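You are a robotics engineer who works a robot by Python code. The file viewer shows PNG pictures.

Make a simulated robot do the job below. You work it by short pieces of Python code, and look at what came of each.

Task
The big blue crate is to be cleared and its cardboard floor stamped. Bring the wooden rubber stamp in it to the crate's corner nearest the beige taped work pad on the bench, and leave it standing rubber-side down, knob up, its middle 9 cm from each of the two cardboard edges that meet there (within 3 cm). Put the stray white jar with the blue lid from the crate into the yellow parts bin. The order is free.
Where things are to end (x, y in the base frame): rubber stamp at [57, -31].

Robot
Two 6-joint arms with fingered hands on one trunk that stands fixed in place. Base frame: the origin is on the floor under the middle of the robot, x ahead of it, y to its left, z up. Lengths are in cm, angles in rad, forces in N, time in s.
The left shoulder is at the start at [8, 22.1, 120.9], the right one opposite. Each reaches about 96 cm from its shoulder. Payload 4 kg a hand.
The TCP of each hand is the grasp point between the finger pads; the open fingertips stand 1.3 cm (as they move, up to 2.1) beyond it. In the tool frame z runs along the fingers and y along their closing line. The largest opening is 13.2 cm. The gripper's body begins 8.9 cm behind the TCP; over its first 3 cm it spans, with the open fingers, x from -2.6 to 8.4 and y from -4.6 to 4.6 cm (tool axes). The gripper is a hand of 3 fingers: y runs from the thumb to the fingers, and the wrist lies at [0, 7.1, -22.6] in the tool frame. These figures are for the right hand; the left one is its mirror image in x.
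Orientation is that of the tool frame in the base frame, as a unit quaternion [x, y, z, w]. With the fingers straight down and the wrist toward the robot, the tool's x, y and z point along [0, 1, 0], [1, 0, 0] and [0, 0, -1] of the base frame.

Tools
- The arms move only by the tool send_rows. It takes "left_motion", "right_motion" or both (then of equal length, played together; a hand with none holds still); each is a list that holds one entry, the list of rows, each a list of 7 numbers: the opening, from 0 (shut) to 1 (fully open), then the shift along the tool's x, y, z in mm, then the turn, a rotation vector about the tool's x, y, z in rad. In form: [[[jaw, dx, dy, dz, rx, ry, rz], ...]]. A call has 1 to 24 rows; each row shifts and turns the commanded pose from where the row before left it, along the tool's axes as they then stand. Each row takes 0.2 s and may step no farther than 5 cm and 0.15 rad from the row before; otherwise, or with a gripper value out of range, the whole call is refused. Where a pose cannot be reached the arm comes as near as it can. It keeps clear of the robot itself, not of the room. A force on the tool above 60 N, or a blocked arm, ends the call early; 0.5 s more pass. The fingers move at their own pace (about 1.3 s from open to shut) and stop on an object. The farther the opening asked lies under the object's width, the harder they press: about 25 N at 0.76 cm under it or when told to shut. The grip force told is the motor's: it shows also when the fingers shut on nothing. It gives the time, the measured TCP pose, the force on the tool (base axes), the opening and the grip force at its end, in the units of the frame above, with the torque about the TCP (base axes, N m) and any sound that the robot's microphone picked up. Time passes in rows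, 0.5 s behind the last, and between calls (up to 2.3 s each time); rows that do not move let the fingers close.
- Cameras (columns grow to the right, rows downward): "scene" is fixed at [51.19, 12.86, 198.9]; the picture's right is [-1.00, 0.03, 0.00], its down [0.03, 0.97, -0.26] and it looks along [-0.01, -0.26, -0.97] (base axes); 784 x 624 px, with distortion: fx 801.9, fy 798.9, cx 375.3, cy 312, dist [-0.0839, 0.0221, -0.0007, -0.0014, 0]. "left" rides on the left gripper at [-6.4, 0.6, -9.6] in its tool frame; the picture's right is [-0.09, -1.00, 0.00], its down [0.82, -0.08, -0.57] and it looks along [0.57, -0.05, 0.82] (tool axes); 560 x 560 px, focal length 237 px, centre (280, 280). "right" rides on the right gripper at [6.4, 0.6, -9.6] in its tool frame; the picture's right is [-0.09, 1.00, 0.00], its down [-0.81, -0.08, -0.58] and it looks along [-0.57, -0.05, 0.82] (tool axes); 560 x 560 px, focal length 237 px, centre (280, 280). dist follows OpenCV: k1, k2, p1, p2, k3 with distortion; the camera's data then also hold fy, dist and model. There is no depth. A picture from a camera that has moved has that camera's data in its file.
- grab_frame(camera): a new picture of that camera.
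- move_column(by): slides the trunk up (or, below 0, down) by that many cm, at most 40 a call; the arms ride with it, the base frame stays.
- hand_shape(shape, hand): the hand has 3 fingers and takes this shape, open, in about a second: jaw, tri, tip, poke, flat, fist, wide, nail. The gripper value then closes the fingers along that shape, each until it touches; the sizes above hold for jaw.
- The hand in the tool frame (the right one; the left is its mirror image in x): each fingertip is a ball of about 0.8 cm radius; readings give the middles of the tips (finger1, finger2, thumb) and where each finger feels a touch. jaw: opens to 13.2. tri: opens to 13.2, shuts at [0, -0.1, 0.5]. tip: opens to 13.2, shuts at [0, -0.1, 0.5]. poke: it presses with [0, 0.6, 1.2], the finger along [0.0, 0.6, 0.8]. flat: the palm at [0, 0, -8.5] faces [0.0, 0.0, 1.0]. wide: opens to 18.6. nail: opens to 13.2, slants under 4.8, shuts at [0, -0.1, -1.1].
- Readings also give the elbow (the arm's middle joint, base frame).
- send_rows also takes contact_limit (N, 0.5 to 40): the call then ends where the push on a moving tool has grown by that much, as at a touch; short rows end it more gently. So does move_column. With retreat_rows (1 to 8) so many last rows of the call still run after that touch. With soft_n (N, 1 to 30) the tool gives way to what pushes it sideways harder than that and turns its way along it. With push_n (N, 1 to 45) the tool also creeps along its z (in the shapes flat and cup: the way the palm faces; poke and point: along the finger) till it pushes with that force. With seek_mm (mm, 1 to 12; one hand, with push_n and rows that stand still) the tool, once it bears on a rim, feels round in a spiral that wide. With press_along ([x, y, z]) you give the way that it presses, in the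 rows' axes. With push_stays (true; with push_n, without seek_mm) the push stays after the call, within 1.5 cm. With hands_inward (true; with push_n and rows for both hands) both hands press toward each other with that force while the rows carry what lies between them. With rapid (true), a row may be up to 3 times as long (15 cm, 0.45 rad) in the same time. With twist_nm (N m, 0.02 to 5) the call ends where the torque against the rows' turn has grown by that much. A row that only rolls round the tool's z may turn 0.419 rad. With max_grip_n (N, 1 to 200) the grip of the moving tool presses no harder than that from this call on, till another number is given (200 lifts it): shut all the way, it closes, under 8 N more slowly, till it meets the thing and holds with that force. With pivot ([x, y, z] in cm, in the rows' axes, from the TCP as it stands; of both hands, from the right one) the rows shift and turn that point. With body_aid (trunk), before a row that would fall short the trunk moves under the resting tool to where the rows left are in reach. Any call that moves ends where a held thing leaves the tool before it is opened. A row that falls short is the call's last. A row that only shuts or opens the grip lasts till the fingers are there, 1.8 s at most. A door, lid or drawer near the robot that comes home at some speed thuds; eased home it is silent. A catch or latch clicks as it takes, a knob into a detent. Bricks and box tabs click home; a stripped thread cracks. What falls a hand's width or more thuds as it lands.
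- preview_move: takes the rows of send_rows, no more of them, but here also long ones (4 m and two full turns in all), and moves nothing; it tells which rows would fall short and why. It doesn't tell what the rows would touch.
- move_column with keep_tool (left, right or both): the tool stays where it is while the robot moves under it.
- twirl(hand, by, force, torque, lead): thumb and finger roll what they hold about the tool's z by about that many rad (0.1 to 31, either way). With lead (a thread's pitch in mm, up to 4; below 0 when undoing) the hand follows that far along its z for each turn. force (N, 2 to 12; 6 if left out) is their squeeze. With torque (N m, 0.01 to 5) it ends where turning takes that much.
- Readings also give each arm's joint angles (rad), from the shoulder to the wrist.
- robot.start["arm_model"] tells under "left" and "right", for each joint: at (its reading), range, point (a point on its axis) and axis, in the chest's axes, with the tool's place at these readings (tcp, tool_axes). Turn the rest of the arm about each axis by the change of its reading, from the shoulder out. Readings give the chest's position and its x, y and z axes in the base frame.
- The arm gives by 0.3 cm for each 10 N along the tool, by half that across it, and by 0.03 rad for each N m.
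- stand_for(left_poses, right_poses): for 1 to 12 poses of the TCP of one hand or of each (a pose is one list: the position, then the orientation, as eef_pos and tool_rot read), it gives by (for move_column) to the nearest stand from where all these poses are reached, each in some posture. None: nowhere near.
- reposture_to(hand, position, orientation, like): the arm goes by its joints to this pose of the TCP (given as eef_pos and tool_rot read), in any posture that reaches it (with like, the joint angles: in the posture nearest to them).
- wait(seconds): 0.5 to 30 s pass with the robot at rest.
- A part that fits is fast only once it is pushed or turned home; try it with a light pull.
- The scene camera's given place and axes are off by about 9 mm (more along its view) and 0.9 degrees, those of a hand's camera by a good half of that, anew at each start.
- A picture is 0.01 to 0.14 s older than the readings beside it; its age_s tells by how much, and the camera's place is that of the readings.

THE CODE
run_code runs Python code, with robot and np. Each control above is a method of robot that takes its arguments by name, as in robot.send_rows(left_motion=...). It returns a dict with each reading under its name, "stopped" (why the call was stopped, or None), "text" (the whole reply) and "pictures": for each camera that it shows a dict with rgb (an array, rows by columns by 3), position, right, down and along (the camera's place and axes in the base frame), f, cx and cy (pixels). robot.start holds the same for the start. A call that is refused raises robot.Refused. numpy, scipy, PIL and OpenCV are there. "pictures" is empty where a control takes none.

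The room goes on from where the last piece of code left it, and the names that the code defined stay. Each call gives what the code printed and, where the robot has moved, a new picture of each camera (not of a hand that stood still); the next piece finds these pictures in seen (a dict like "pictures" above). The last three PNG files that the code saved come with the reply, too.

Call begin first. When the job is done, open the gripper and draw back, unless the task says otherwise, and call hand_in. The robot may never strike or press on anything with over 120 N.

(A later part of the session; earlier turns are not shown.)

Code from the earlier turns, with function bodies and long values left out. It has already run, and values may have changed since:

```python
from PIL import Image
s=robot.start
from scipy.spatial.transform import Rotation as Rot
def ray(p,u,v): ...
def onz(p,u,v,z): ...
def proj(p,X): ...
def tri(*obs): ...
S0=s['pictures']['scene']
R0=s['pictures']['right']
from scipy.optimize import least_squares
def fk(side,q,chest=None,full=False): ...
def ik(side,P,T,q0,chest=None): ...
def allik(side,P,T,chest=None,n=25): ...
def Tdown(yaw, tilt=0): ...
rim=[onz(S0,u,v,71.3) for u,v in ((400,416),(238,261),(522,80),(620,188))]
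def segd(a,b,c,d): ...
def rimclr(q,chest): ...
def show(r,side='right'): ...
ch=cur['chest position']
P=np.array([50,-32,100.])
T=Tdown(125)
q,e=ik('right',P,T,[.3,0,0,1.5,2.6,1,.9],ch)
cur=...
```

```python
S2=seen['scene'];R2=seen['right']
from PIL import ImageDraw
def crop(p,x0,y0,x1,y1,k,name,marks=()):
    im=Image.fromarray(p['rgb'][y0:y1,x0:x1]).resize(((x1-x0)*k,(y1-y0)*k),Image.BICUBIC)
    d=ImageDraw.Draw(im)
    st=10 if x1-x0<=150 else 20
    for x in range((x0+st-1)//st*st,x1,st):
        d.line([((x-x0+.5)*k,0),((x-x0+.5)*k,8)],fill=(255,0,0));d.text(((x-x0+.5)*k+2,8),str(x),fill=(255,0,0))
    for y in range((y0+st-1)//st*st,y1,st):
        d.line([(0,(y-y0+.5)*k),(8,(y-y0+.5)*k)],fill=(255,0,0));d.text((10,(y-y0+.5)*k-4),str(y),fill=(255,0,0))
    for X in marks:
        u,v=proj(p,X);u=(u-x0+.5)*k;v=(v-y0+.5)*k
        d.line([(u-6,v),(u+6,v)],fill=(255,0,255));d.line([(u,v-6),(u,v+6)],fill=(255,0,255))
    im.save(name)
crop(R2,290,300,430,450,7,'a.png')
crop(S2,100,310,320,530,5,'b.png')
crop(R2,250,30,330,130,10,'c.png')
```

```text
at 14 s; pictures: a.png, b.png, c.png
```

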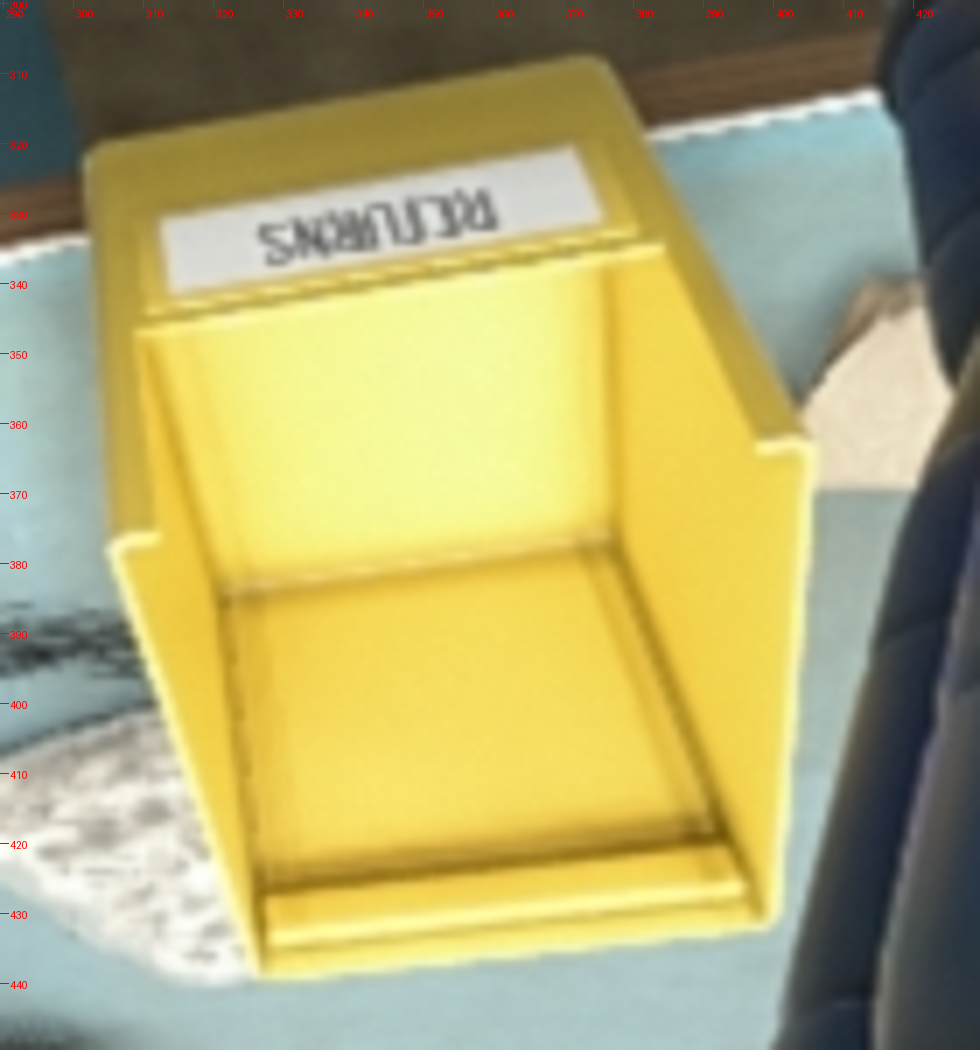

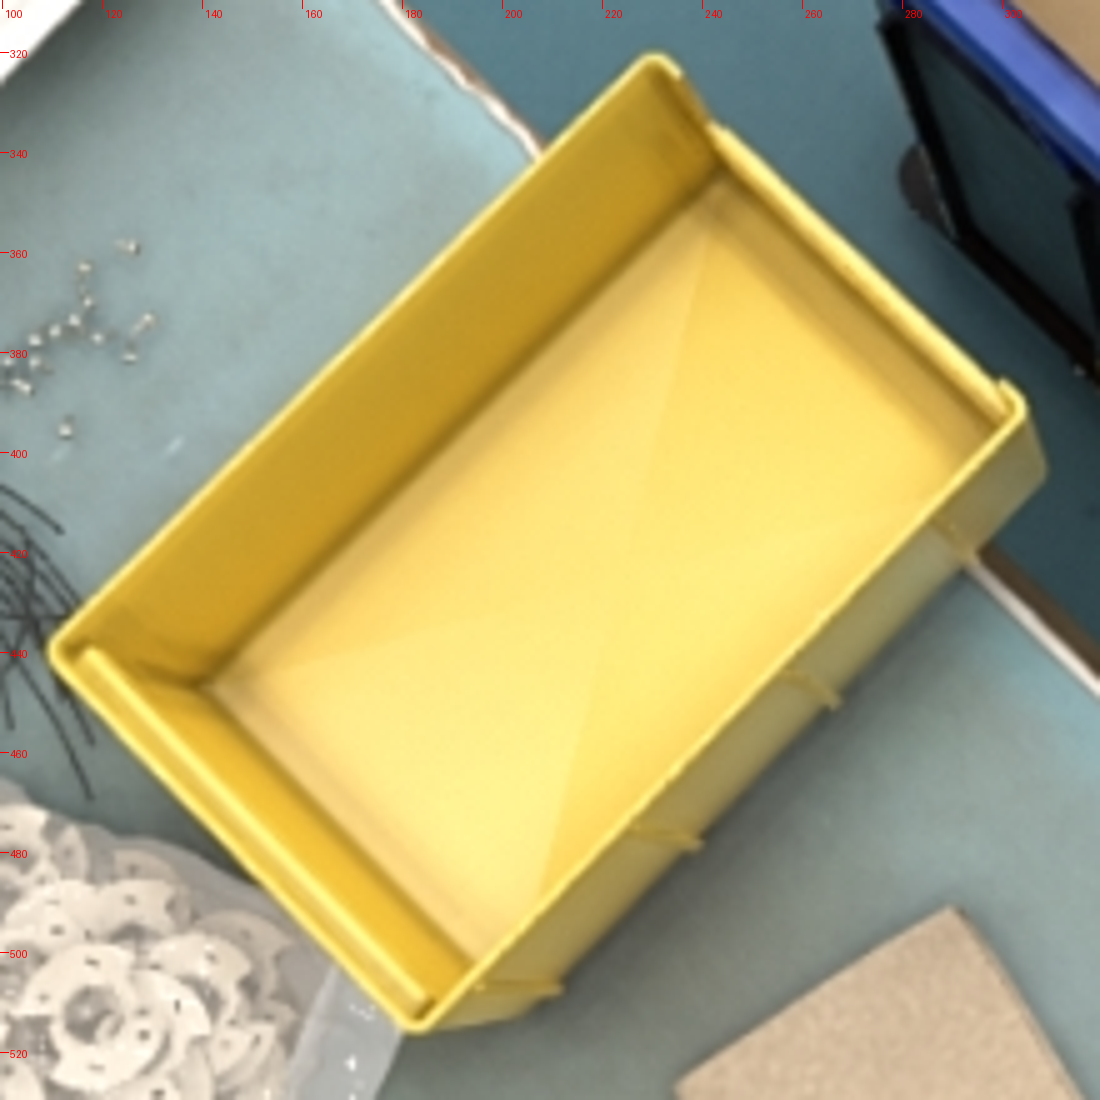

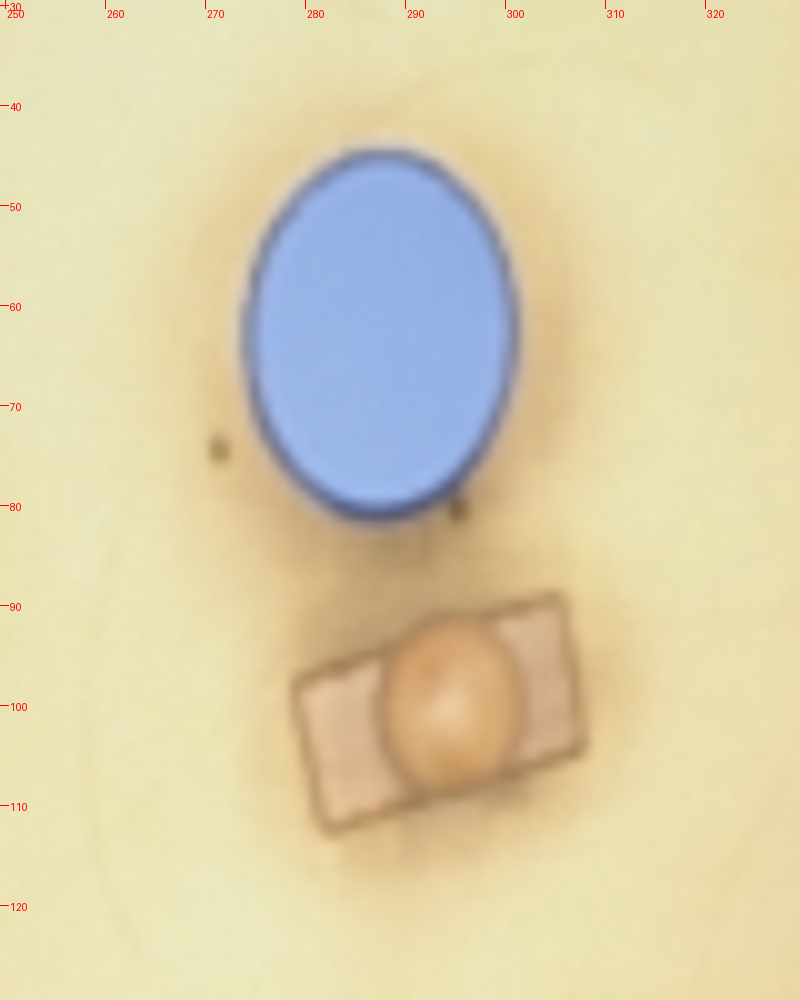

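```python
print('bin top front -y',tri((S2,230,321),(R2,305.5,377.5)))
print('bin top front +y',tri((S2,304.5,391),(R2,405.5,362.5)))
print('bin top back -y',tri((S2,109.5,440),(R2,326,439)))
print('bin top back +y',tri((S2,182.5,515),(R2,400,431)))
print('bin floor back -y',tri((S2,140,447),(R2,321,384.5)))
print('bin lip',tri((S2,242,335),(R2,309,346.5)))
print('jar top',tri((S2,443,251.3),(R2,287.4,62)))
print('knob',tri((S2,423.1,269.8),(R2,294.6,99.6)))
print('stamp c1',tri((S2,406.2,273),(R2,281.5,113)),tri((S2,428,292.5),(R2,308.3,104.5)))
def pose(r=None,side='right'):
    r=r or cur
    return np.array(r[side+'_eef_pos'],float),Rot.from_quat(r[side+'_tool_rot']).as_matrix()
JAW=1.0
def mkrows(P0,T0,wps,jaw,step=3.0,astep=0.1):
    rows=[];P,T=P0.copy(),T0.copy()
    for P1,T1 in wps:
        P1=np.array(P1,float);T1=T if T1 is None else T1
        rv=Rot.from_matrix(T.T@T1).as_rotvec()
        n=max(1,int(np.ceil(max(np.linalg.norm(P1-P)/step,np.linalg.norm(rv)/astep))))
        d=(P1-P)/n
        for i in range(n):
            rows.append([float(jaw)]+(T.T@d*10).tolist()+(rv/n).tolist())
            T=T@Rot.from_rotvec(rv/n).as_matrix();P=P+d
    return rows
def go(wps,jaw=None,step=3.0,astep=0.1,prev=False,**kw):
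    global cur,JAW
    if jaw is None: jaw=JAW
    rows=mkrows(*pose(),wps,jaw,step,astep)
    if prev:
        return robot.preview_move(right_motion=[rows])['text']
    JAW=jaw
    for i in range(0,len(rows),24):
        cur=robot.send_rows(right_motion=[rows[i:i+24]],**kw)
        if cur['stopped']: break
    show(cur);return cur
print(go([([42,-35,80],Tdown(125)),([31,-41,68],Tdown(125))],prev=True))
for P in ([42,-35,80],[31,-41,68],[36,-37,65]):
    q,e=ik('right',np.array(P,float),Tdown(125),cur['right_joint angles'],ch);print(q,e,rimclr(q,ch))
```

```text
bin top front -y (array([ 71.07, -15.5 ,  88.43]), array([0.04, 0.04]))
bin top front +y (array([60.61, -5.19, 88.5 ]), array([0.08, 0.08]))
bin top back -y (array([87.83,  0.91, 87.91]), array([0.13, 0.13]))
bin top back +y (array([77.3 , 11.34, 87.98]), array([0.09, 0.09]))
bin floor back -y (array([86.86,  0.86, 76.24]), array([0.08, 0.08]))
bin lip (array([ 70.25, -14.74,  82.8 ]), array([0.04, 0.04]))
jar top (array([ 36.73, -38.16,  50.74]), array([0.16, 0.16]))
knob (array([ 40.85, -34.09,  51.98]), array([0.14, 0.14]))
stamp c1 (array([ 43.89, -35.21,  46.72]), array([0.17, 0.17])) (array([ 39.75, -31.02,  46.73]), array([0.18, 0.18]))
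every row is in reach
right fingertips at the last pose, as now bent (base frame): [[25.9, -35.6, 67.4], [27.9, -34.2, 67.4], [35.4, -47.1, 67.5]]
[ 0.24 -0.19  0.    2.03  2.68  1.3   0.72] 2.941062813979227e-14 ([np.float64(28.2), np.float64(31.3)], array([  4.92, -21.14,  97.19]), array([ 37.94, -29.21, 102.56]))
[ 0.62 -0.38  0.    1.83  2.83  0.8   0.48] 1.5149253585884393e-10 ([np.float64(21.1), np.float64(20.2)], array([ -0.37, -15.85,  98.53]), array([ 26.94, -35.21,  90.56]))
[ 0.37 -0.3   0.    1.68  2.64  0.84  0.82] 1.2271592486166445e-11 ([np.float64(18.8), np.float64(18.6)], array([  1.33, -19.25,  97.76]), array([ 31.94, -31.21,  87.56]))
at 14 s; pictures: scene
```

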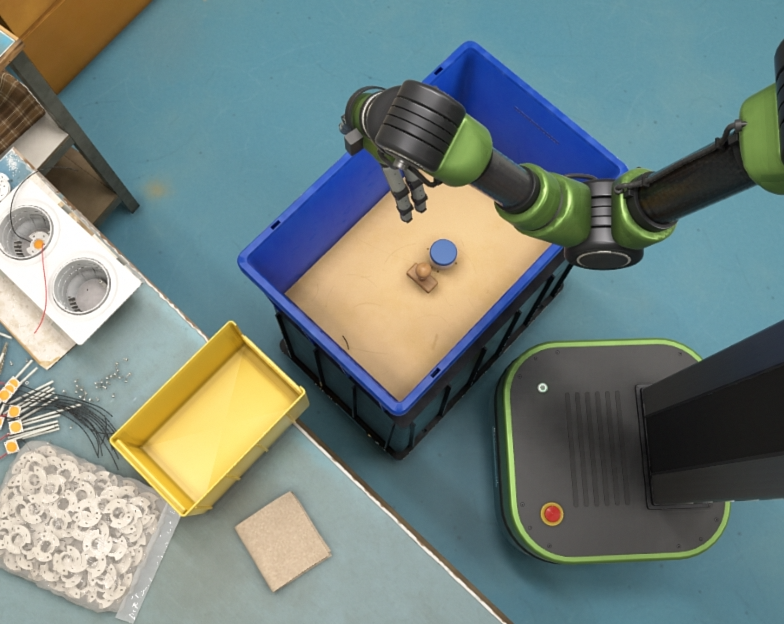

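```python
go([([42,-35,80],Tdown(125)),([35,-39.5,66],Tdown(125))],step=2.5)
```

```text
stopped None
  eef_pos [35.09, -39.44, 65.83];  tool_rot [-0.301, 0.954, 0.0, 0.0];  contact_force [-0.1, 0.0, -0.5];  torque [-0.01, 0.03, -0.01];  grip_width 13.22;  grasp_force 0.0;  joint angles [0.466, -0.3, 0.0, 1.707, 2.71, 0.815, 0.693];  elbow [1.22, -18.56, 97.8];
  chest [0.28, 0.15, 134.57]
at 18 s; pictures: scene, right
```

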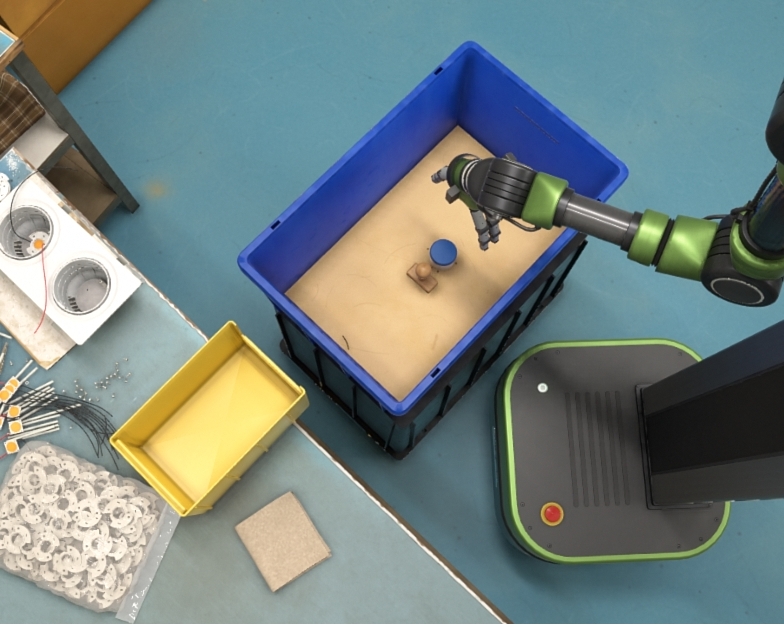

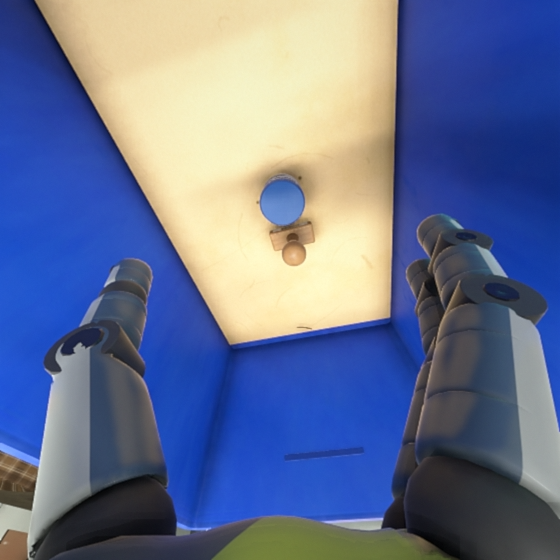

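```python
S3=seen['scene'];R3=seen['right']
crop(R3,240,160,340,280,9,'a.png')
crop(R3,210,300,410,370,6,'b.png')
```

```text
at 18 s; pictures: a.png, b.png
```

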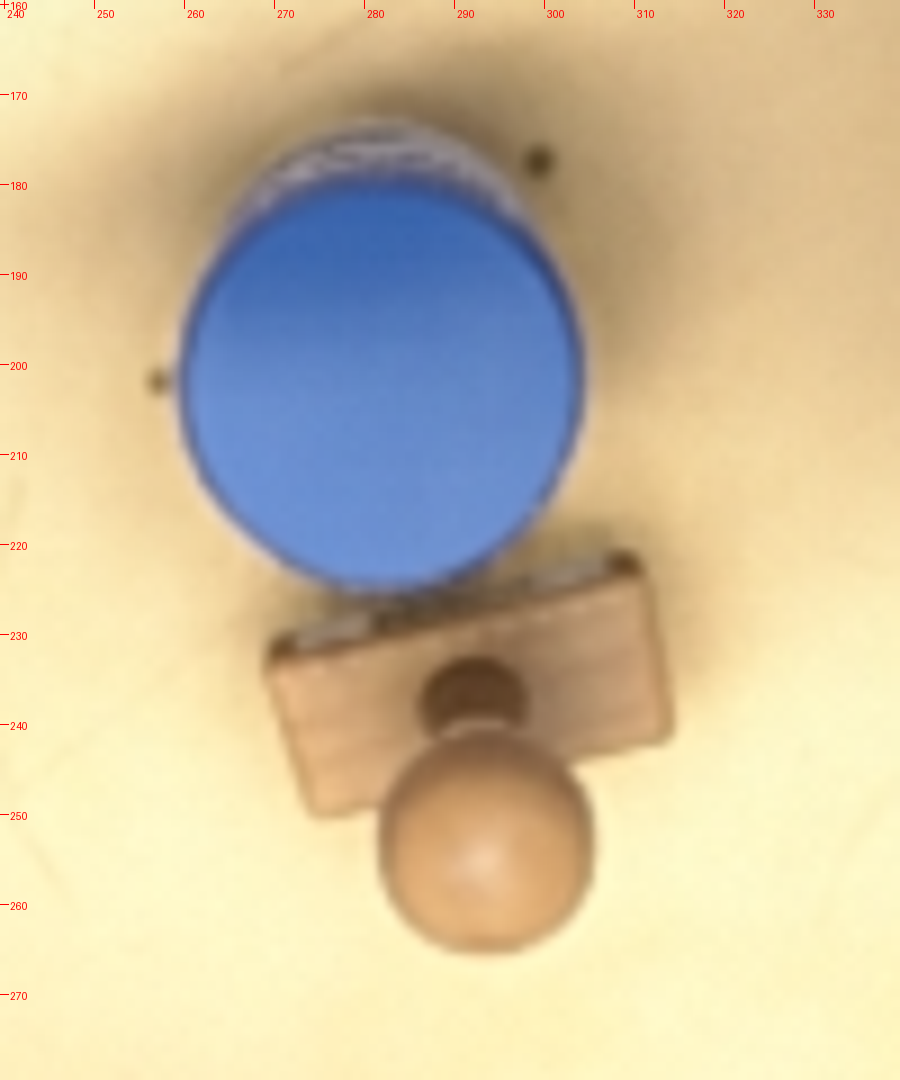

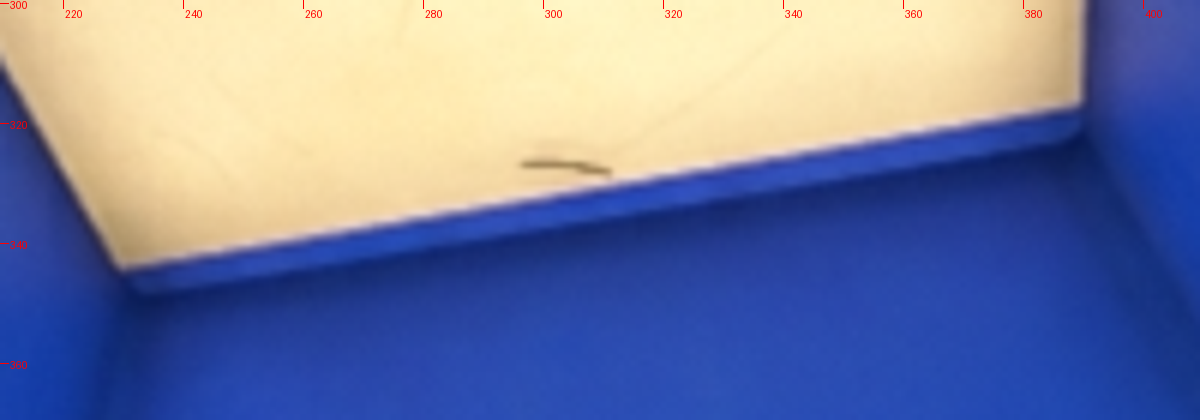

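```python
print('jar top',tri((S2,443,251.3),(R2,287.4,62),(R3,281.8,202.6)),tri((R2,287.4,62),(R3,281.8,202.6)))
print('knob',tri((S2,423.1,269.8),(R2,294.6,99.6),(R3,293.6,253)),tri((R2,294.6,99.6),(R3,293.6,253)))
print('c1',tri((S2,406.2,273),(R2,281.5,113),(R3,274.3,250.7)),tri((R2,281.5,113),(R3,274.3,250.7)))
print('c2',tri((S2,428,292.5),(R2,308.3,104.5),(R3,314.7,241.8)),tri((R2,308.3,104.5),(R3,314.7,241.8)))
print('dot',tri((S2,427.4,248.4),(R2,271.4,74.3),(R3,257,201.8)),tri((R2,271.4,74.3),(R3,257,201.8)))
print('dot2',tri((S2,455.4,262.8),(R3,299.3,177.4)))
print('corner',tri((S2,285,293),(R2,248,211),(R3,229.5,344.5)),tri((R2,248,211),(R3,229.5,344.5)))
for z in (44.5,45,45.5):
    print(z,onz(R3,229.5,344.5,z),onz(R3,389.7,316.7,z),onz(R3,35,0,z),onz(R3,399,0,z))
a=onz(R3,259.2,201.5,50.7);b=onz(R3,304.6,201.5,50.7);print('jar dia',np.linalg.norm(a-b),(a+b)/2)
a=onz(R3,281.6,253,52);b=onz(R3,305.6,253,52);print('knob dia',np.linalg.norm(a-b),(a+b)/2)
print([onz(R3,u,v,46.7) for u,v in ((268.8,233.3),(311,223),(314.7,241.8),(274.3,250.7))])
```

```text
jar top (array([ 36.45, -38.5 ,  49.01]), array([0.26, 0.35, 0.18])) (array([ 36.54, -38.32,  47.88]), array([0.05, 0.05]))
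knob (array([ 40.66, -34.38,  50.13]), array([0.29, 0.39, 0.18])) (array([ 40.86, -34.1 ,  49.18]), array([0.07, 0.07]))
c1 (array([ 43.8 , -35.44,  45.3 ]), array([0.23, 0.33, 0.14])) (array([ 44.06, -35.25,  44.43]), array([0.02, 0.02]))
c2 (array([ 39.64, -31.21,  45.48]), array([0.23, 0.34, 0.14])) (array([ 39.83, -30.94,  44.58]), array([0.08, 0.08]))
dot (array([ 39.15, -40.67,  44.6 ]), array([0.32, 0.39, 0.22])) (array([ 39.31, -40.53,  43.25]), array([0.06, 0.06]))
dot2 (array([ 33.64, -37.61,  45.09]), array([0.02, 0.02]))
corner (array([ 68.24, -32.4 ,  43.29]), array([0.29, 0.36, 0.2 ])) (array([ 68.73, -32.15,  42.59]), array([0.1, 0.1]))
44.5 [ 66.48 -32.85  44.5 ] [ 45.31 -11.08  44.5 ] [ 33.01 -65.25  44.5 ] [ 17.24 -37.79  44.5 ]
45 [ 65.88 -33.01  45.  ] [ 45.05 -11.6   45.  ] [ 32.95 -64.89  45.  ] [ 17.44 -37.87  45.  ]
45.5 [ 65.28 -33.17  45.5 ] [ 44.79 -12.11  45.5 ] [ 32.89 -64.52  45.5 ] [ 17.64 -37.94  45.5 ]
jar dia 4.675440748363613 [ 35.73 -38.85  50.7 ]
knob dia 2.6700778303776143 [ 39.66 -35.07  52.  ]
[array([ 41.13, -37.66,  46.7 ]), array([ 37.24, -33.7 ,  46.7 ]), array([ 39.16, -31.81,  46.7 ]), array([ 42.99, -35.81,  46.7 ])]
at 18 s; pictures: none, as the robot has not moved
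```

```python
C3=cur
go([([44,-30,66],Tdown(135))],step=2.5); robot.wait(seconds=0.5)
g=robot.grab_frame(camera='right'); R4=g['pictures']['right']; print(g.keys())
go([([39,-37,61],Tdown(100))],step=2.5); robot.wait(seconds=0.5)
g=robot.grab_frame(camera='right'); R5=g['pictures']['right']
Image.fromarray(R4['rgb']).resize((1120,1120),Image.BICUBIC).save('a.png')
Image.fromarray(R5['rgb']).resize((1120,1120),Image.BICUBIC).save('b.png')
```

```text
stopped None
  eef_pos [44.14, -29.99, 65.99];  tool_rot [-0.383, 0.924, 0.001, 0.0];  contact_force [0.3, 1.3, -0.2];  torque [0.02, 0.0, -0.03];  grip_width 13.22;  grasp_force 0.0;  joint angles [0.096, -0.162, 0.0, 1.597, 2.609, 0.932, 0.904];  elbow [5.63, -21.86, 96.77];
  chest [0.31, 0.17, 134.57]
dict_keys(['stopped', 'text', 'taken', 'pictures'])
stopped None
  eef_pos [38.82, -36.94, 61.14];  tool_rot [-0.088, 0.996, 0.002, 0.002];  contact_force [0.3, -0.4, 0.3];  torque [0.02, 0.0, 0.0];  grip_width 13.22;  grasp_force 0.0;  joint angles [0.267, -0.134, 0.0, 1.422, 2.423, 1.068, 1.417];  elbow [6.76, -21.7, 97.05];
  chest [0.31, 0.14, 134.57]
at 22 s; pictures: scene, right, a.png, b.png
```

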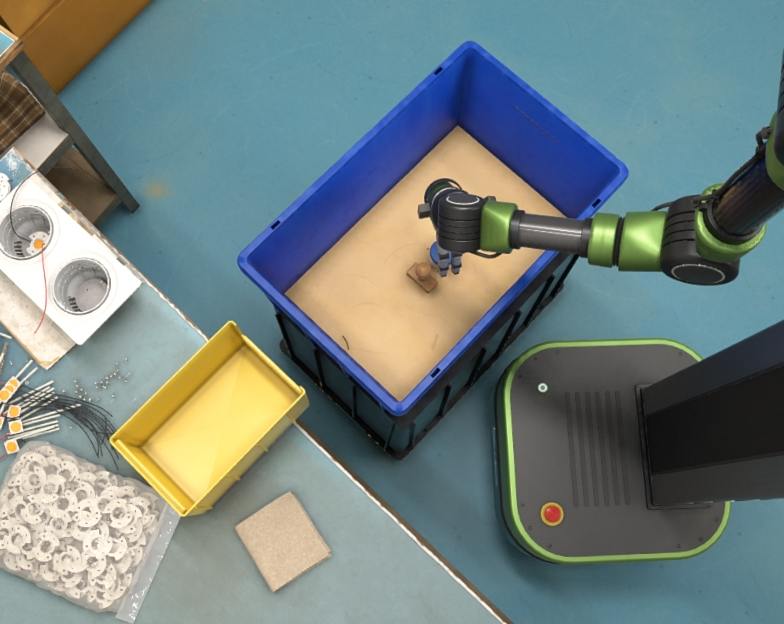

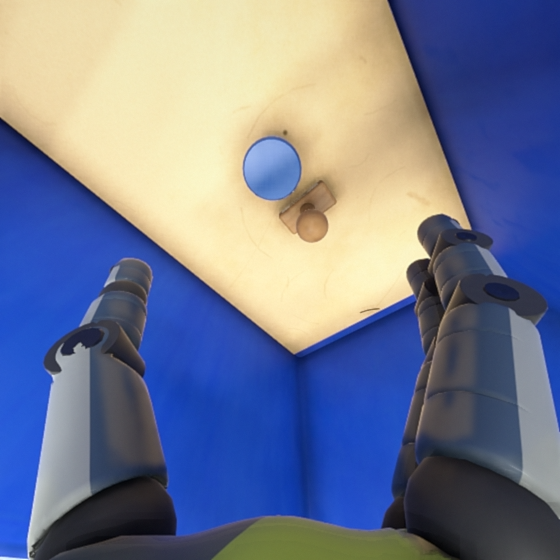

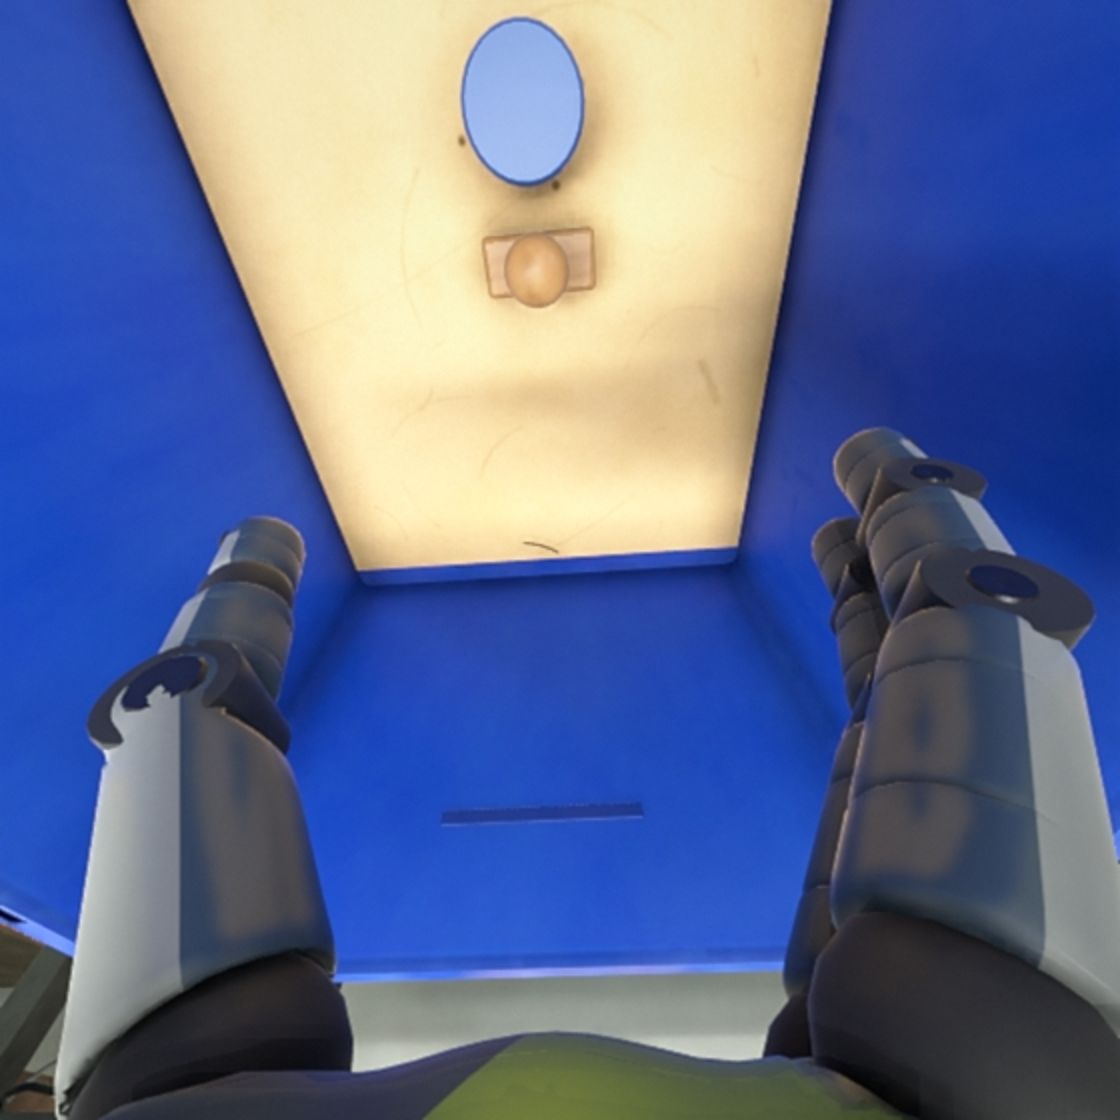

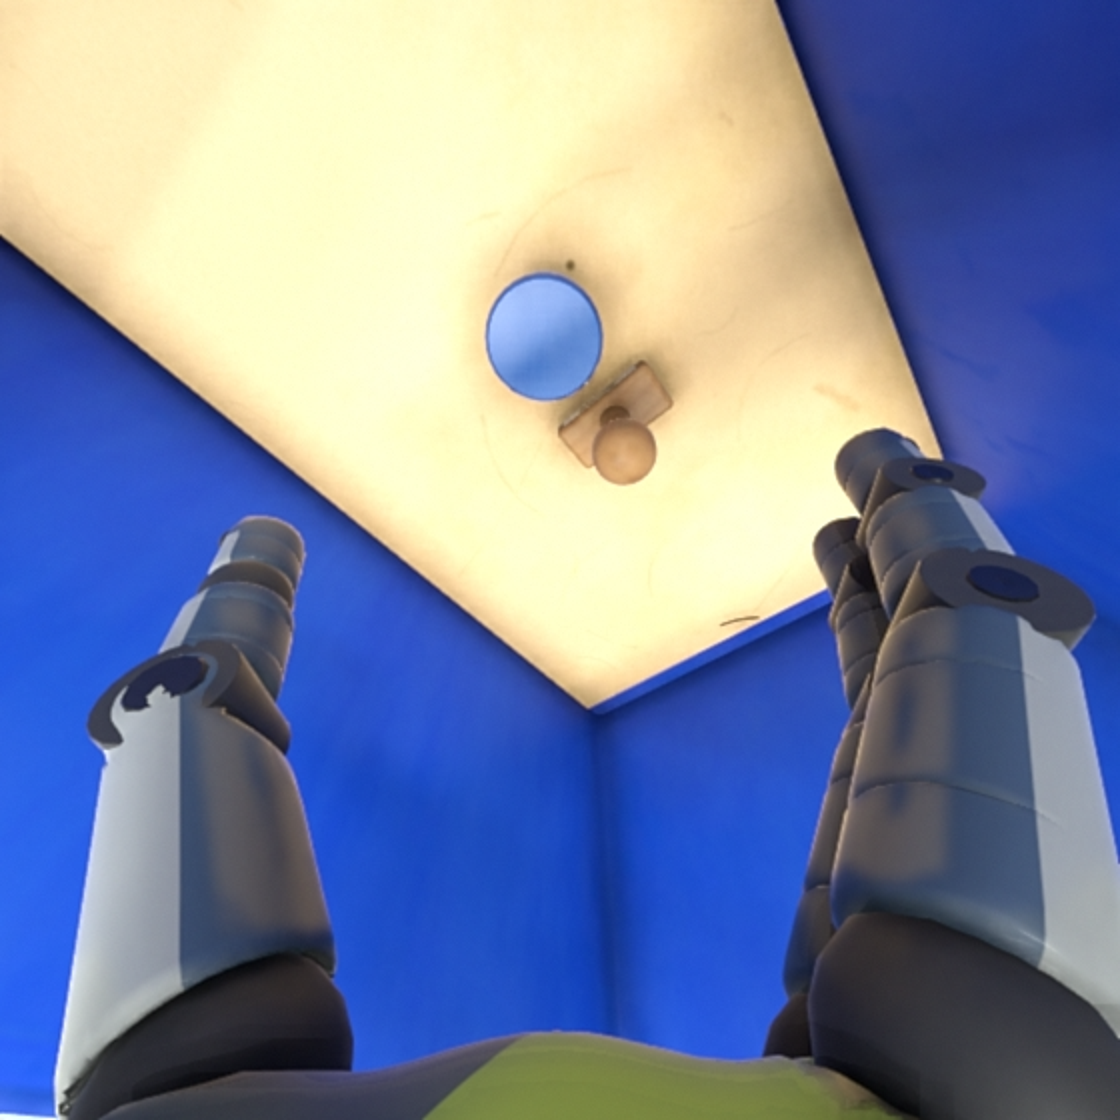

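```python
def h(u,v): return ((u+.5)/2-.5,(v+.5)/2-.5)
V={'S':S2,'R0':R0,'R2':R2,'R3':R3,'R4':R4,'R5':R5}
OB={
'knob':{'S':(423.1,269.8),'R2':(294.6,99.9),'R3':(293.6,253),'R4':h(536.5,270.5),'R5':h(624,452)},
'c1':{'S':(406.2,273),'R2':(281.5,113),'R3':(274.3,250.7),'R4':h(490,297),'R5':h(587,467)},
'c2':{'S':(428,292.5),'R2':(308.3,104.5),'R3':(314.7,241.8),'R4':h(595,289),'R5':h(672,404)},
'dot':{'S':(427.4,248.4),'R2':(271.4,74.3),'R3':(257,201.8),'R4':h(461,141)},
'dot2':{'S':(455.4,262.8),'R3':(299.3,177.4),'R5':h(570,265)},
'dot3':{'S':(437.5,271.1),'R2':(295.2,80.3),'R4':h(556,185)},
'corner':{'S':(285,293),'R0':(411.2,145.5),'R2':(248,211),'R3':(229.5,344.5),'R4':h(358,571),'R5':h(590,709)},
'corner2':{'R3':(389.7,316.7),'R4':h(738,547),'R2':(363.5,182.5)},
'm1':{'R3':(296.3,326.8),'R4':h(524,543),'R5':h(720,625),'S':(342.8,335.3)},
'm2':{'R3':(311.3,328.2),'R4':h(558,551),'R5':h(759,618),'S':(348,349)},
'jar':{'S':(443,251.3),'R2':(287.4,63.2),'R3':(281.8,203.5),'R4':(261,53.3),'R5':(271.8,169.5)},
'b1':{'S':(230,321),'R2':(305.5,377.5)},'b2':{'S':(304.5,391),'R2':(405.5,362.5)},
'b3':{'S':(109.5,440),'R2':(326,439)},'b4':{'S':(182.5,515),'R2':(400,431)},'bf':{'S':(140,447),'R2':(321,384.5)},
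'rim':{'S':(400,416),'R0':(394,7),'R2':(416,239)},'rim2':{'S':(238,261),'R2':(229,277)},
}
def adj(p,x):
    M=np.array([p['right'],p['down'],p['along']]).T
    q=dict(p);q['position']=p['position']+M@x[:3];M2=M@Rot.from_rotvec(x[3:6]).as_matrix()
    q['right'],q['down'],q['along']=M2.T;return q
names=list(OB)
X0=np.array([tri(*[(V[k],*uv) for k,uv in OB[n].items()])[0] for n in names])
def res(x):
    W={k:adj(p,x[:6] if k=='S' else x[6:12]) for k,p in V.items()}
    r=[x[:3]/.6,x[3:6]/.01,x[6:9]/.35,x[9:12]/.006]
    for i,n in enumerate(names):
        for k,uv in OB[n].items(): r.append((proj(W[k],x[12+3*i:15+3*i])-uv)/(1.5 if n.startswith('rim') else .6))
    return np.concatenate(r)
o=least_squares(res,np.r_[np.zeros(12),X0.ravel()],loss='soft_l1')
print(o.x[:3],np.degrees(o.x[3:6]),o.x[6:9],np.degrees(o.x[9:12]),np.sqrt(np.mean(o.fun**2)))
PT={n:o.x[12+3*i:15+3*i] for i,n in enumerate(names)}
cov=np.linalg.inv(o.jac.T@o.jac);sd=np.sqrt(np.diag(cov))
for i,n in enumerate(names): print(n,PT[n],sd[12+3*i:15+3*i])
XS,XR=o.x[:6],o.x[6:12]
```

```text
[ 0.19 -0.03  0.17] [-0.48 -0.4  -0.17] [-0.35  0.29  0.05] [-0.41  0.77 -0.64] 0.6291402173177854
knob [ 41.49 -33.73  48.97] [0.08 0.08 0.41]
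c1 [ 44.67 -34.84  44.06] [0.1  0.09 0.44]
c2 [ 40.39 -30.52  44.11] [0.08 0.08 0.43]
dot [ 40.04 -40.25  42.68] [0.09 0.09 0.43]
dot2 [ 34.43 -37.01  42.74] [0.08 0.09 0.48]
dot3 [ 38.2  -35.29  42.88] [0.09 0.09 0.66]
corner [ 69.18 -31.38  42.95] [0.15 0.14 0.44]
corner2 [46.53 -8.03 42.39] [0.13 0.25 0.47]
m1 [ 57.61 -22.33  43.  ] [0.13 0.13 0.43]
m2 [ 56.56 -19.51  42.91] [0.14 0.14 0.45]
jar [ 37.26 -38.    47.16] [0.08 0.08 0.43]
b1 [ 71.72 -14.58  88.36] [0.19 0.18 0.42]
b2 [61.07 -4.24 88.44] [0.15 0.2  0.42]
b3 [88.18  2.02 88.27] [0.26 0.26 0.44]
b4 [77.59 12.37 88.37] [0.22 0.28 0.43]
bf [87.34  2.04 76.45] [0.25 0.25 0.49]
rim [47.9  -3.12 67.97] [0.24 0.27 0.7 ]
rim2 [ 74.25 -29.97  68.96] [0.36 0.27 0.8 ]
at 22 s; pictures: none, as the robot has not moved
```

```python
SA=adj(S3,XS)
rim=[onz(SA,u,v,68.4) for u,v in ((400,416),(238,261),(469,40),(629,170))]
print(np.array(rim))
A3=adj(R3,XR)
a=onz(A3,259.2,201.5,47.2);b=onz(A3,304.6,201.5,47.2);print('jar dia',np.linalg.norm(a-b),(a+b)/2)
a=onz(A3,281.6,253,49);b=onz(A3,305.6,253,49);print('knob dia',np.linalg.norm(a-b),(a+b)/2)
ch=cur['chest position']
for dz in (0,3,-3,-6,-9):
  for P in ([37.26,-38,45.7],[41.5,-33.7,49],[56.7,-31.1,49]):
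    c2=np.array(ch)+[0,0,dz]
    q,e=ik('right',np.array(P,float),Tdown(130),cur['right_joint angles'],c2);print(dz,P,q,round(e,2),rimclr(q,c2))
go([([37.26,-38,56],Tdown(130))],jaw=0.65,step=1.5)
cur=robot.wait(seconds=0.5);print(cur['right_fingertips'],cur['right_grip_width'])
```

```text
[[ 47.4   -2.87  68.4 ]
 [ 74.29 -30.08  68.4 ]
 [ 32.41 -72.35  68.4 ]
 [  5.39 -45.47  68.4 ]]
jar dia 5.3764749867322665 [ 37.11 -38.11  47.2 ]
knob dia 3.041910832972785 [ 41.44 -33.79  49.  ]
0 [37.26, -38, 45.7] [0.41 0.17 0.   0.46 1.5  0.3  2.01] 0.0 ([np.float64(9.2), np.float64(10.4)], array([ 17.18, -25.95,  98.25]), array([ 32.71, -32.58,  68.26]))
0 [41.5, -33.7, 49] [0.21 0.09 0.   0.74 2.07 0.47 1.55] 0.0 ([np.float64(10.3), np.float64(10.9)], array([ 14.93, -23.52,  97.57]), array([ 36.95, -28.28,  71.56]))
0 [56.7, -31.1, 49] [0.1  0.49 0.   0.21 1.77 0.43 1.99] 4.52 ([np.float64(17.2), np.float64(15.9)], array([ 28.9 , -24.21, 103.32]), array([ 48.02, -26.18,  74.77]))
3 [37.26, -38, 45.7] [0.42 0.26 0.   0.21 1.   0.32 2.52] 2.22 ([np.float64(9.6), np.float64(9.7)], array([ 20.33, -27.51, 102.4 ]), array([ 31.61, -32.49,  70.27]))
3 [41.5, -33.7, 49] [0.22 0.32 0.   0.21 1.44 0.41 2.25] 0.26 ([np.float64(10.8), np.float64(10.8)], array([ 23.02, -25.32, 103.19]), array([ 36.77, -28.3 ,  71.78]))
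3 [56.7, -31.1, 49] [0.11 0.46 0.   0.21 1.66 0.4  2.11] 6.88 ([np.float64(17.8), np.float64(17.3)], array([ 28.02, -24.29, 105.75]), array([ 46.34, -26.34,  76.69]))
-3 [37.26, -38, 45.7] [0.41 0.01 0.   0.82 2.12 0.35 1.36] 0.0 ([np.float64(8.0), np.float64(10.4)], array([ 11.85, -23.65,  94.13]), array([ 32.71, -32.58,  68.26]))
-3 [41.5, -33.7, 49] [ 0.21 -0.01  0.    0.97  2.29  0.55  1.31] 0.0 ([np.float64(9.7), np.float64(10.9)], array([ 11.51, -22.77,  94.07]), array([ 36.95, -28.28,  71.56]))
-3 [56.7, -31.1, 49] [0.09 0.52 0.   0.21 1.88 0.47 1.87] 2.25 ([np.float64(15.2), np.float64(14.5)], array([ 29.89, -24.1 , 101.  ]), array([ 49.91, -25.97,  73.07]))
-6 [37.26, -38, 45.7] [ 0.41 -0.08  0.    1.04  2.37  0.43  1.09] 0.0 ([np.float64(7.0), np.float64(10.4)], array([  8.89, -22.38,  90.91]), array([ 32.71, -32.58,  68.26]))
-6 [41.5, -33.7, 49] [ 0.21 -0.07  0.    1.15  2.41  0.63  1.16] 0.0 ([np.float64(9.0), np.float64(10.9)], array([  9.14, -22.26,  90.91]), array([ 36.95, -28.28,  71.56]))
-6 [56.7, -31.1, 49] [0.08 0.56 0.   0.21 2.   0.52 1.75] 0.11 ([np.float64(13.2), np.float64(12.9)], array([ 31.  , -23.95,  98.81]), array([ 52.03, -25.69,  71.63]))
-9 [37.26, -38, 45.7] [ 0.41 -0.14  0.    1.21  2.51  0.52  0.93] 0.0 ([np.float64(6.1), np.float64(10.4)], array([  6.75, -21.45,  87.92]), array([ 32.71, -32.58,  68.26]))
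-9 [41.5, -33.7, 49] [ 0.21 -0.12  0.    1.3   2.49  0.71  1.06] 0.0 ([np.float64(8.3), np.float64(10.9)], array([  7.35, -21.87,  87.9 ]), array([ 36.95, -28.28,  71.56]))
-9 [56.7, -31.1, 49] [0.08 0.35 0.   0.71 2.34 0.69 1.33] 0.0 ([np.float64(13.0), np.float64(12.8)], array([ 24.3 , -23.38,  91.65]), array([ 52.15, -25.68,  71.56]))
stopped None
  eef_pos [37.26, -37.99, 55.89];  tool_rot [-0.341, 0.94, -0.002, -0.003];  contact_force [-0.2, 0.0, -1.0];  torque [0.02, 0.04, -0.02];  grip_width 8.59;  grasp_force 0.0;  joint angles [0.4, -0.159, 0.0, 1.272, 2.539, 0.553, 0.901];  elbow [5.95, -21.32, 97.23];
  chest [0.3, 0.15, 134.57]
[[1.2, 4.98, 0.61], [-1.23, 5.04, 0.6], [0.04, -5.11, 0.43]] 8.67
at 25 s; pictures: scene, right
```

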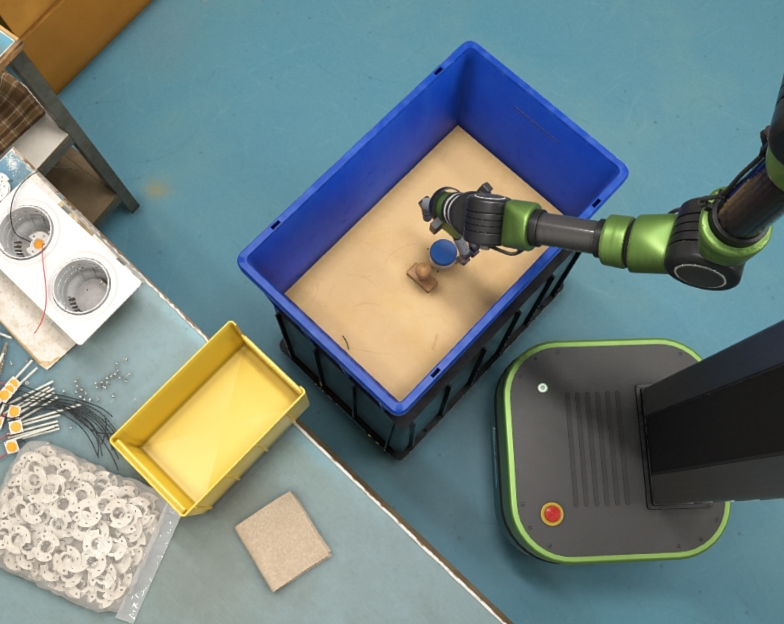

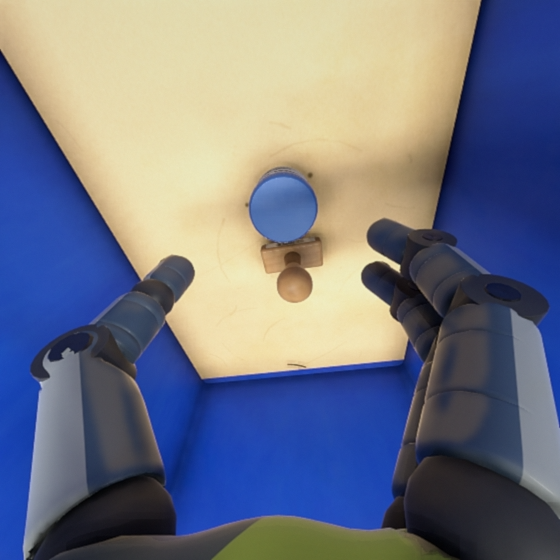

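```python
R6=seen['right'];A6=adj(R6,XR)
print(proj(A6,PT['jar']),proj(A6,PT['knob']),onz(A6,283,208,47.2))
go([([37.2,-38.05,50],Tdown(132))],step=1.0,contact_limit=6)
if not cur['stopped']:
    go([([37.2,-38.05,45.4],Tdown(132))],step=0.5,contact_limit=6)
```

```text
[283.41 208.84] [294.91 283.22] [ 37.22 -38.07  47.2 ]
stopped None
  eef_pos [37.24, -38.11, 50.11];  tool_rot [-0.357, 0.934, 0.0, -0.001];  contact_force [-0.1, 0.0, -0.1];  torque [0.0, 0.02, 0.02];  grip_width 8.68;  grasp_force 0.1;  joint angles [0.419, -0.03, 0.0, 0.913, 2.269, 0.349, 1.175];  elbow [10.6, -23.11, 97.36];
  chest [0.3, 0.13, 134.95]
stopped None
  eef_pos [37.24, -38.02, 45.43];  tool_rot [-0.361, 0.933, 0.002, 0.002];  contact_force [-0.2, -1.1, 0.2];  torque [-0.02, 0.03, -0.01];  grip_width 8.68;  grasp_force 0.0;  joint angles [0.419, 0.225, 0.0, 0.319, 1.166, 0.279, 2.321];  elbow [18.91, -27.16, 99.15];
  chest [0.33, 0.12, 134.95]
at 32 s; pictures: scene, right
```

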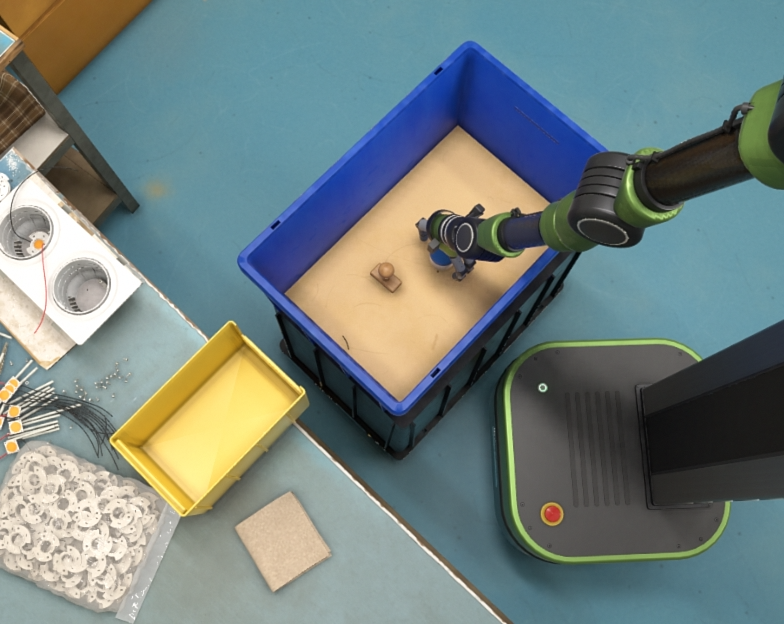

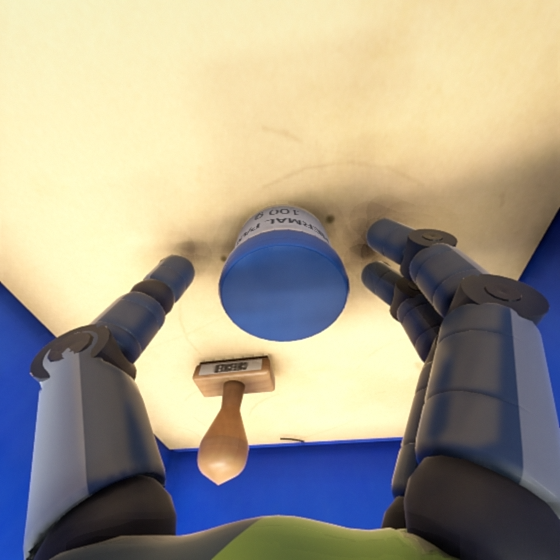

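```python
S7=seen['scene'];R7=seen['right']
print(cur['text'])
cur=robot.wait(seconds=1.5)
S8=robot.grab_frame(camera='scene')['pictures']['scene'];R8=robot.grab_frame(camera='right')['pictures']['right']
A8=adj(R8,XR)
circ=[np.array([37.2+2.68*np.cos(a),-38.05+2.68*np.sin(a),47.2]) for a in np.linspace(0,6.28,12)]
crop(R8,150,180,430,500,3,'a.png',circ)
crop(S8,340,190,500,320,6,'b.png')
print(np.abs(S8['rgb'][255:300,365:410].astype(float)-S7['rgb'][255:300,365:410]).mean(), np.abs(S8['rgb'][240:420,235:410].astype(float)-S3['rgb'][240:420,235:410]).mean())
```

```text
time: 31.5
left_eef_pos: [53.21, 68.67, 95.88]
left_tool_rot: [0.686, 0.684, 0.247, -0.003]
left_contact_force: [-0.6, 0.3, -0.1]
left_torque: [-0.04, -0.02, -0.01]
left_grip_width: 13.16
left_grasp_force: 0.0
left_shape: jaw
left_fingertips: [[-1.14, 7.42, 0.55], [1.14, 7.39, 0.51], [0.01, -7.53, 0.44]]
left_joint angles: [0.714, 0.651, 0.0, 1.349, -0.531, -2.012, -0.819]
left_elbow: [27.52, 38.93, 107.1]
right_eef_pos: [37.24, -38.02, 45.43]
right_tool_rot: [-0.361, 0.933, 0.002, 0.002]
right_contact_force: [-0.2, -1.1, 0.2]
right_torque: [-0.02, 0.03, -0.01]
right_grip_width: 8.68
right_grasp_force: 0.0
right_shape: jaw
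right_fingertips: [[1.2, 4.98, 0.61], [-1.23, 5.04, 0.6], [0.04, -5.11, 0.43]]
right_joint angles: [0.419, 0.225, 0.0, 0.319, 1.166, 0.279, 2.321]
right_elbow: [18.91, -27.16, 99.15]
right joints allow a turn about the tool's z of: [0.0, -0.175]
trunk travel left (down, up): [-60.2, 23.8]
chest position: [0.33, 0.12, 134.95]
chest axes: [[1.0, 0.0, -0.0023], [0.0, 1.0, -0.0007], [0.0023, 0.0007, 1.0]]
0.8233744855967078 3.980846560846561
at 33 s; pictures: scene, a.png, b.png
```

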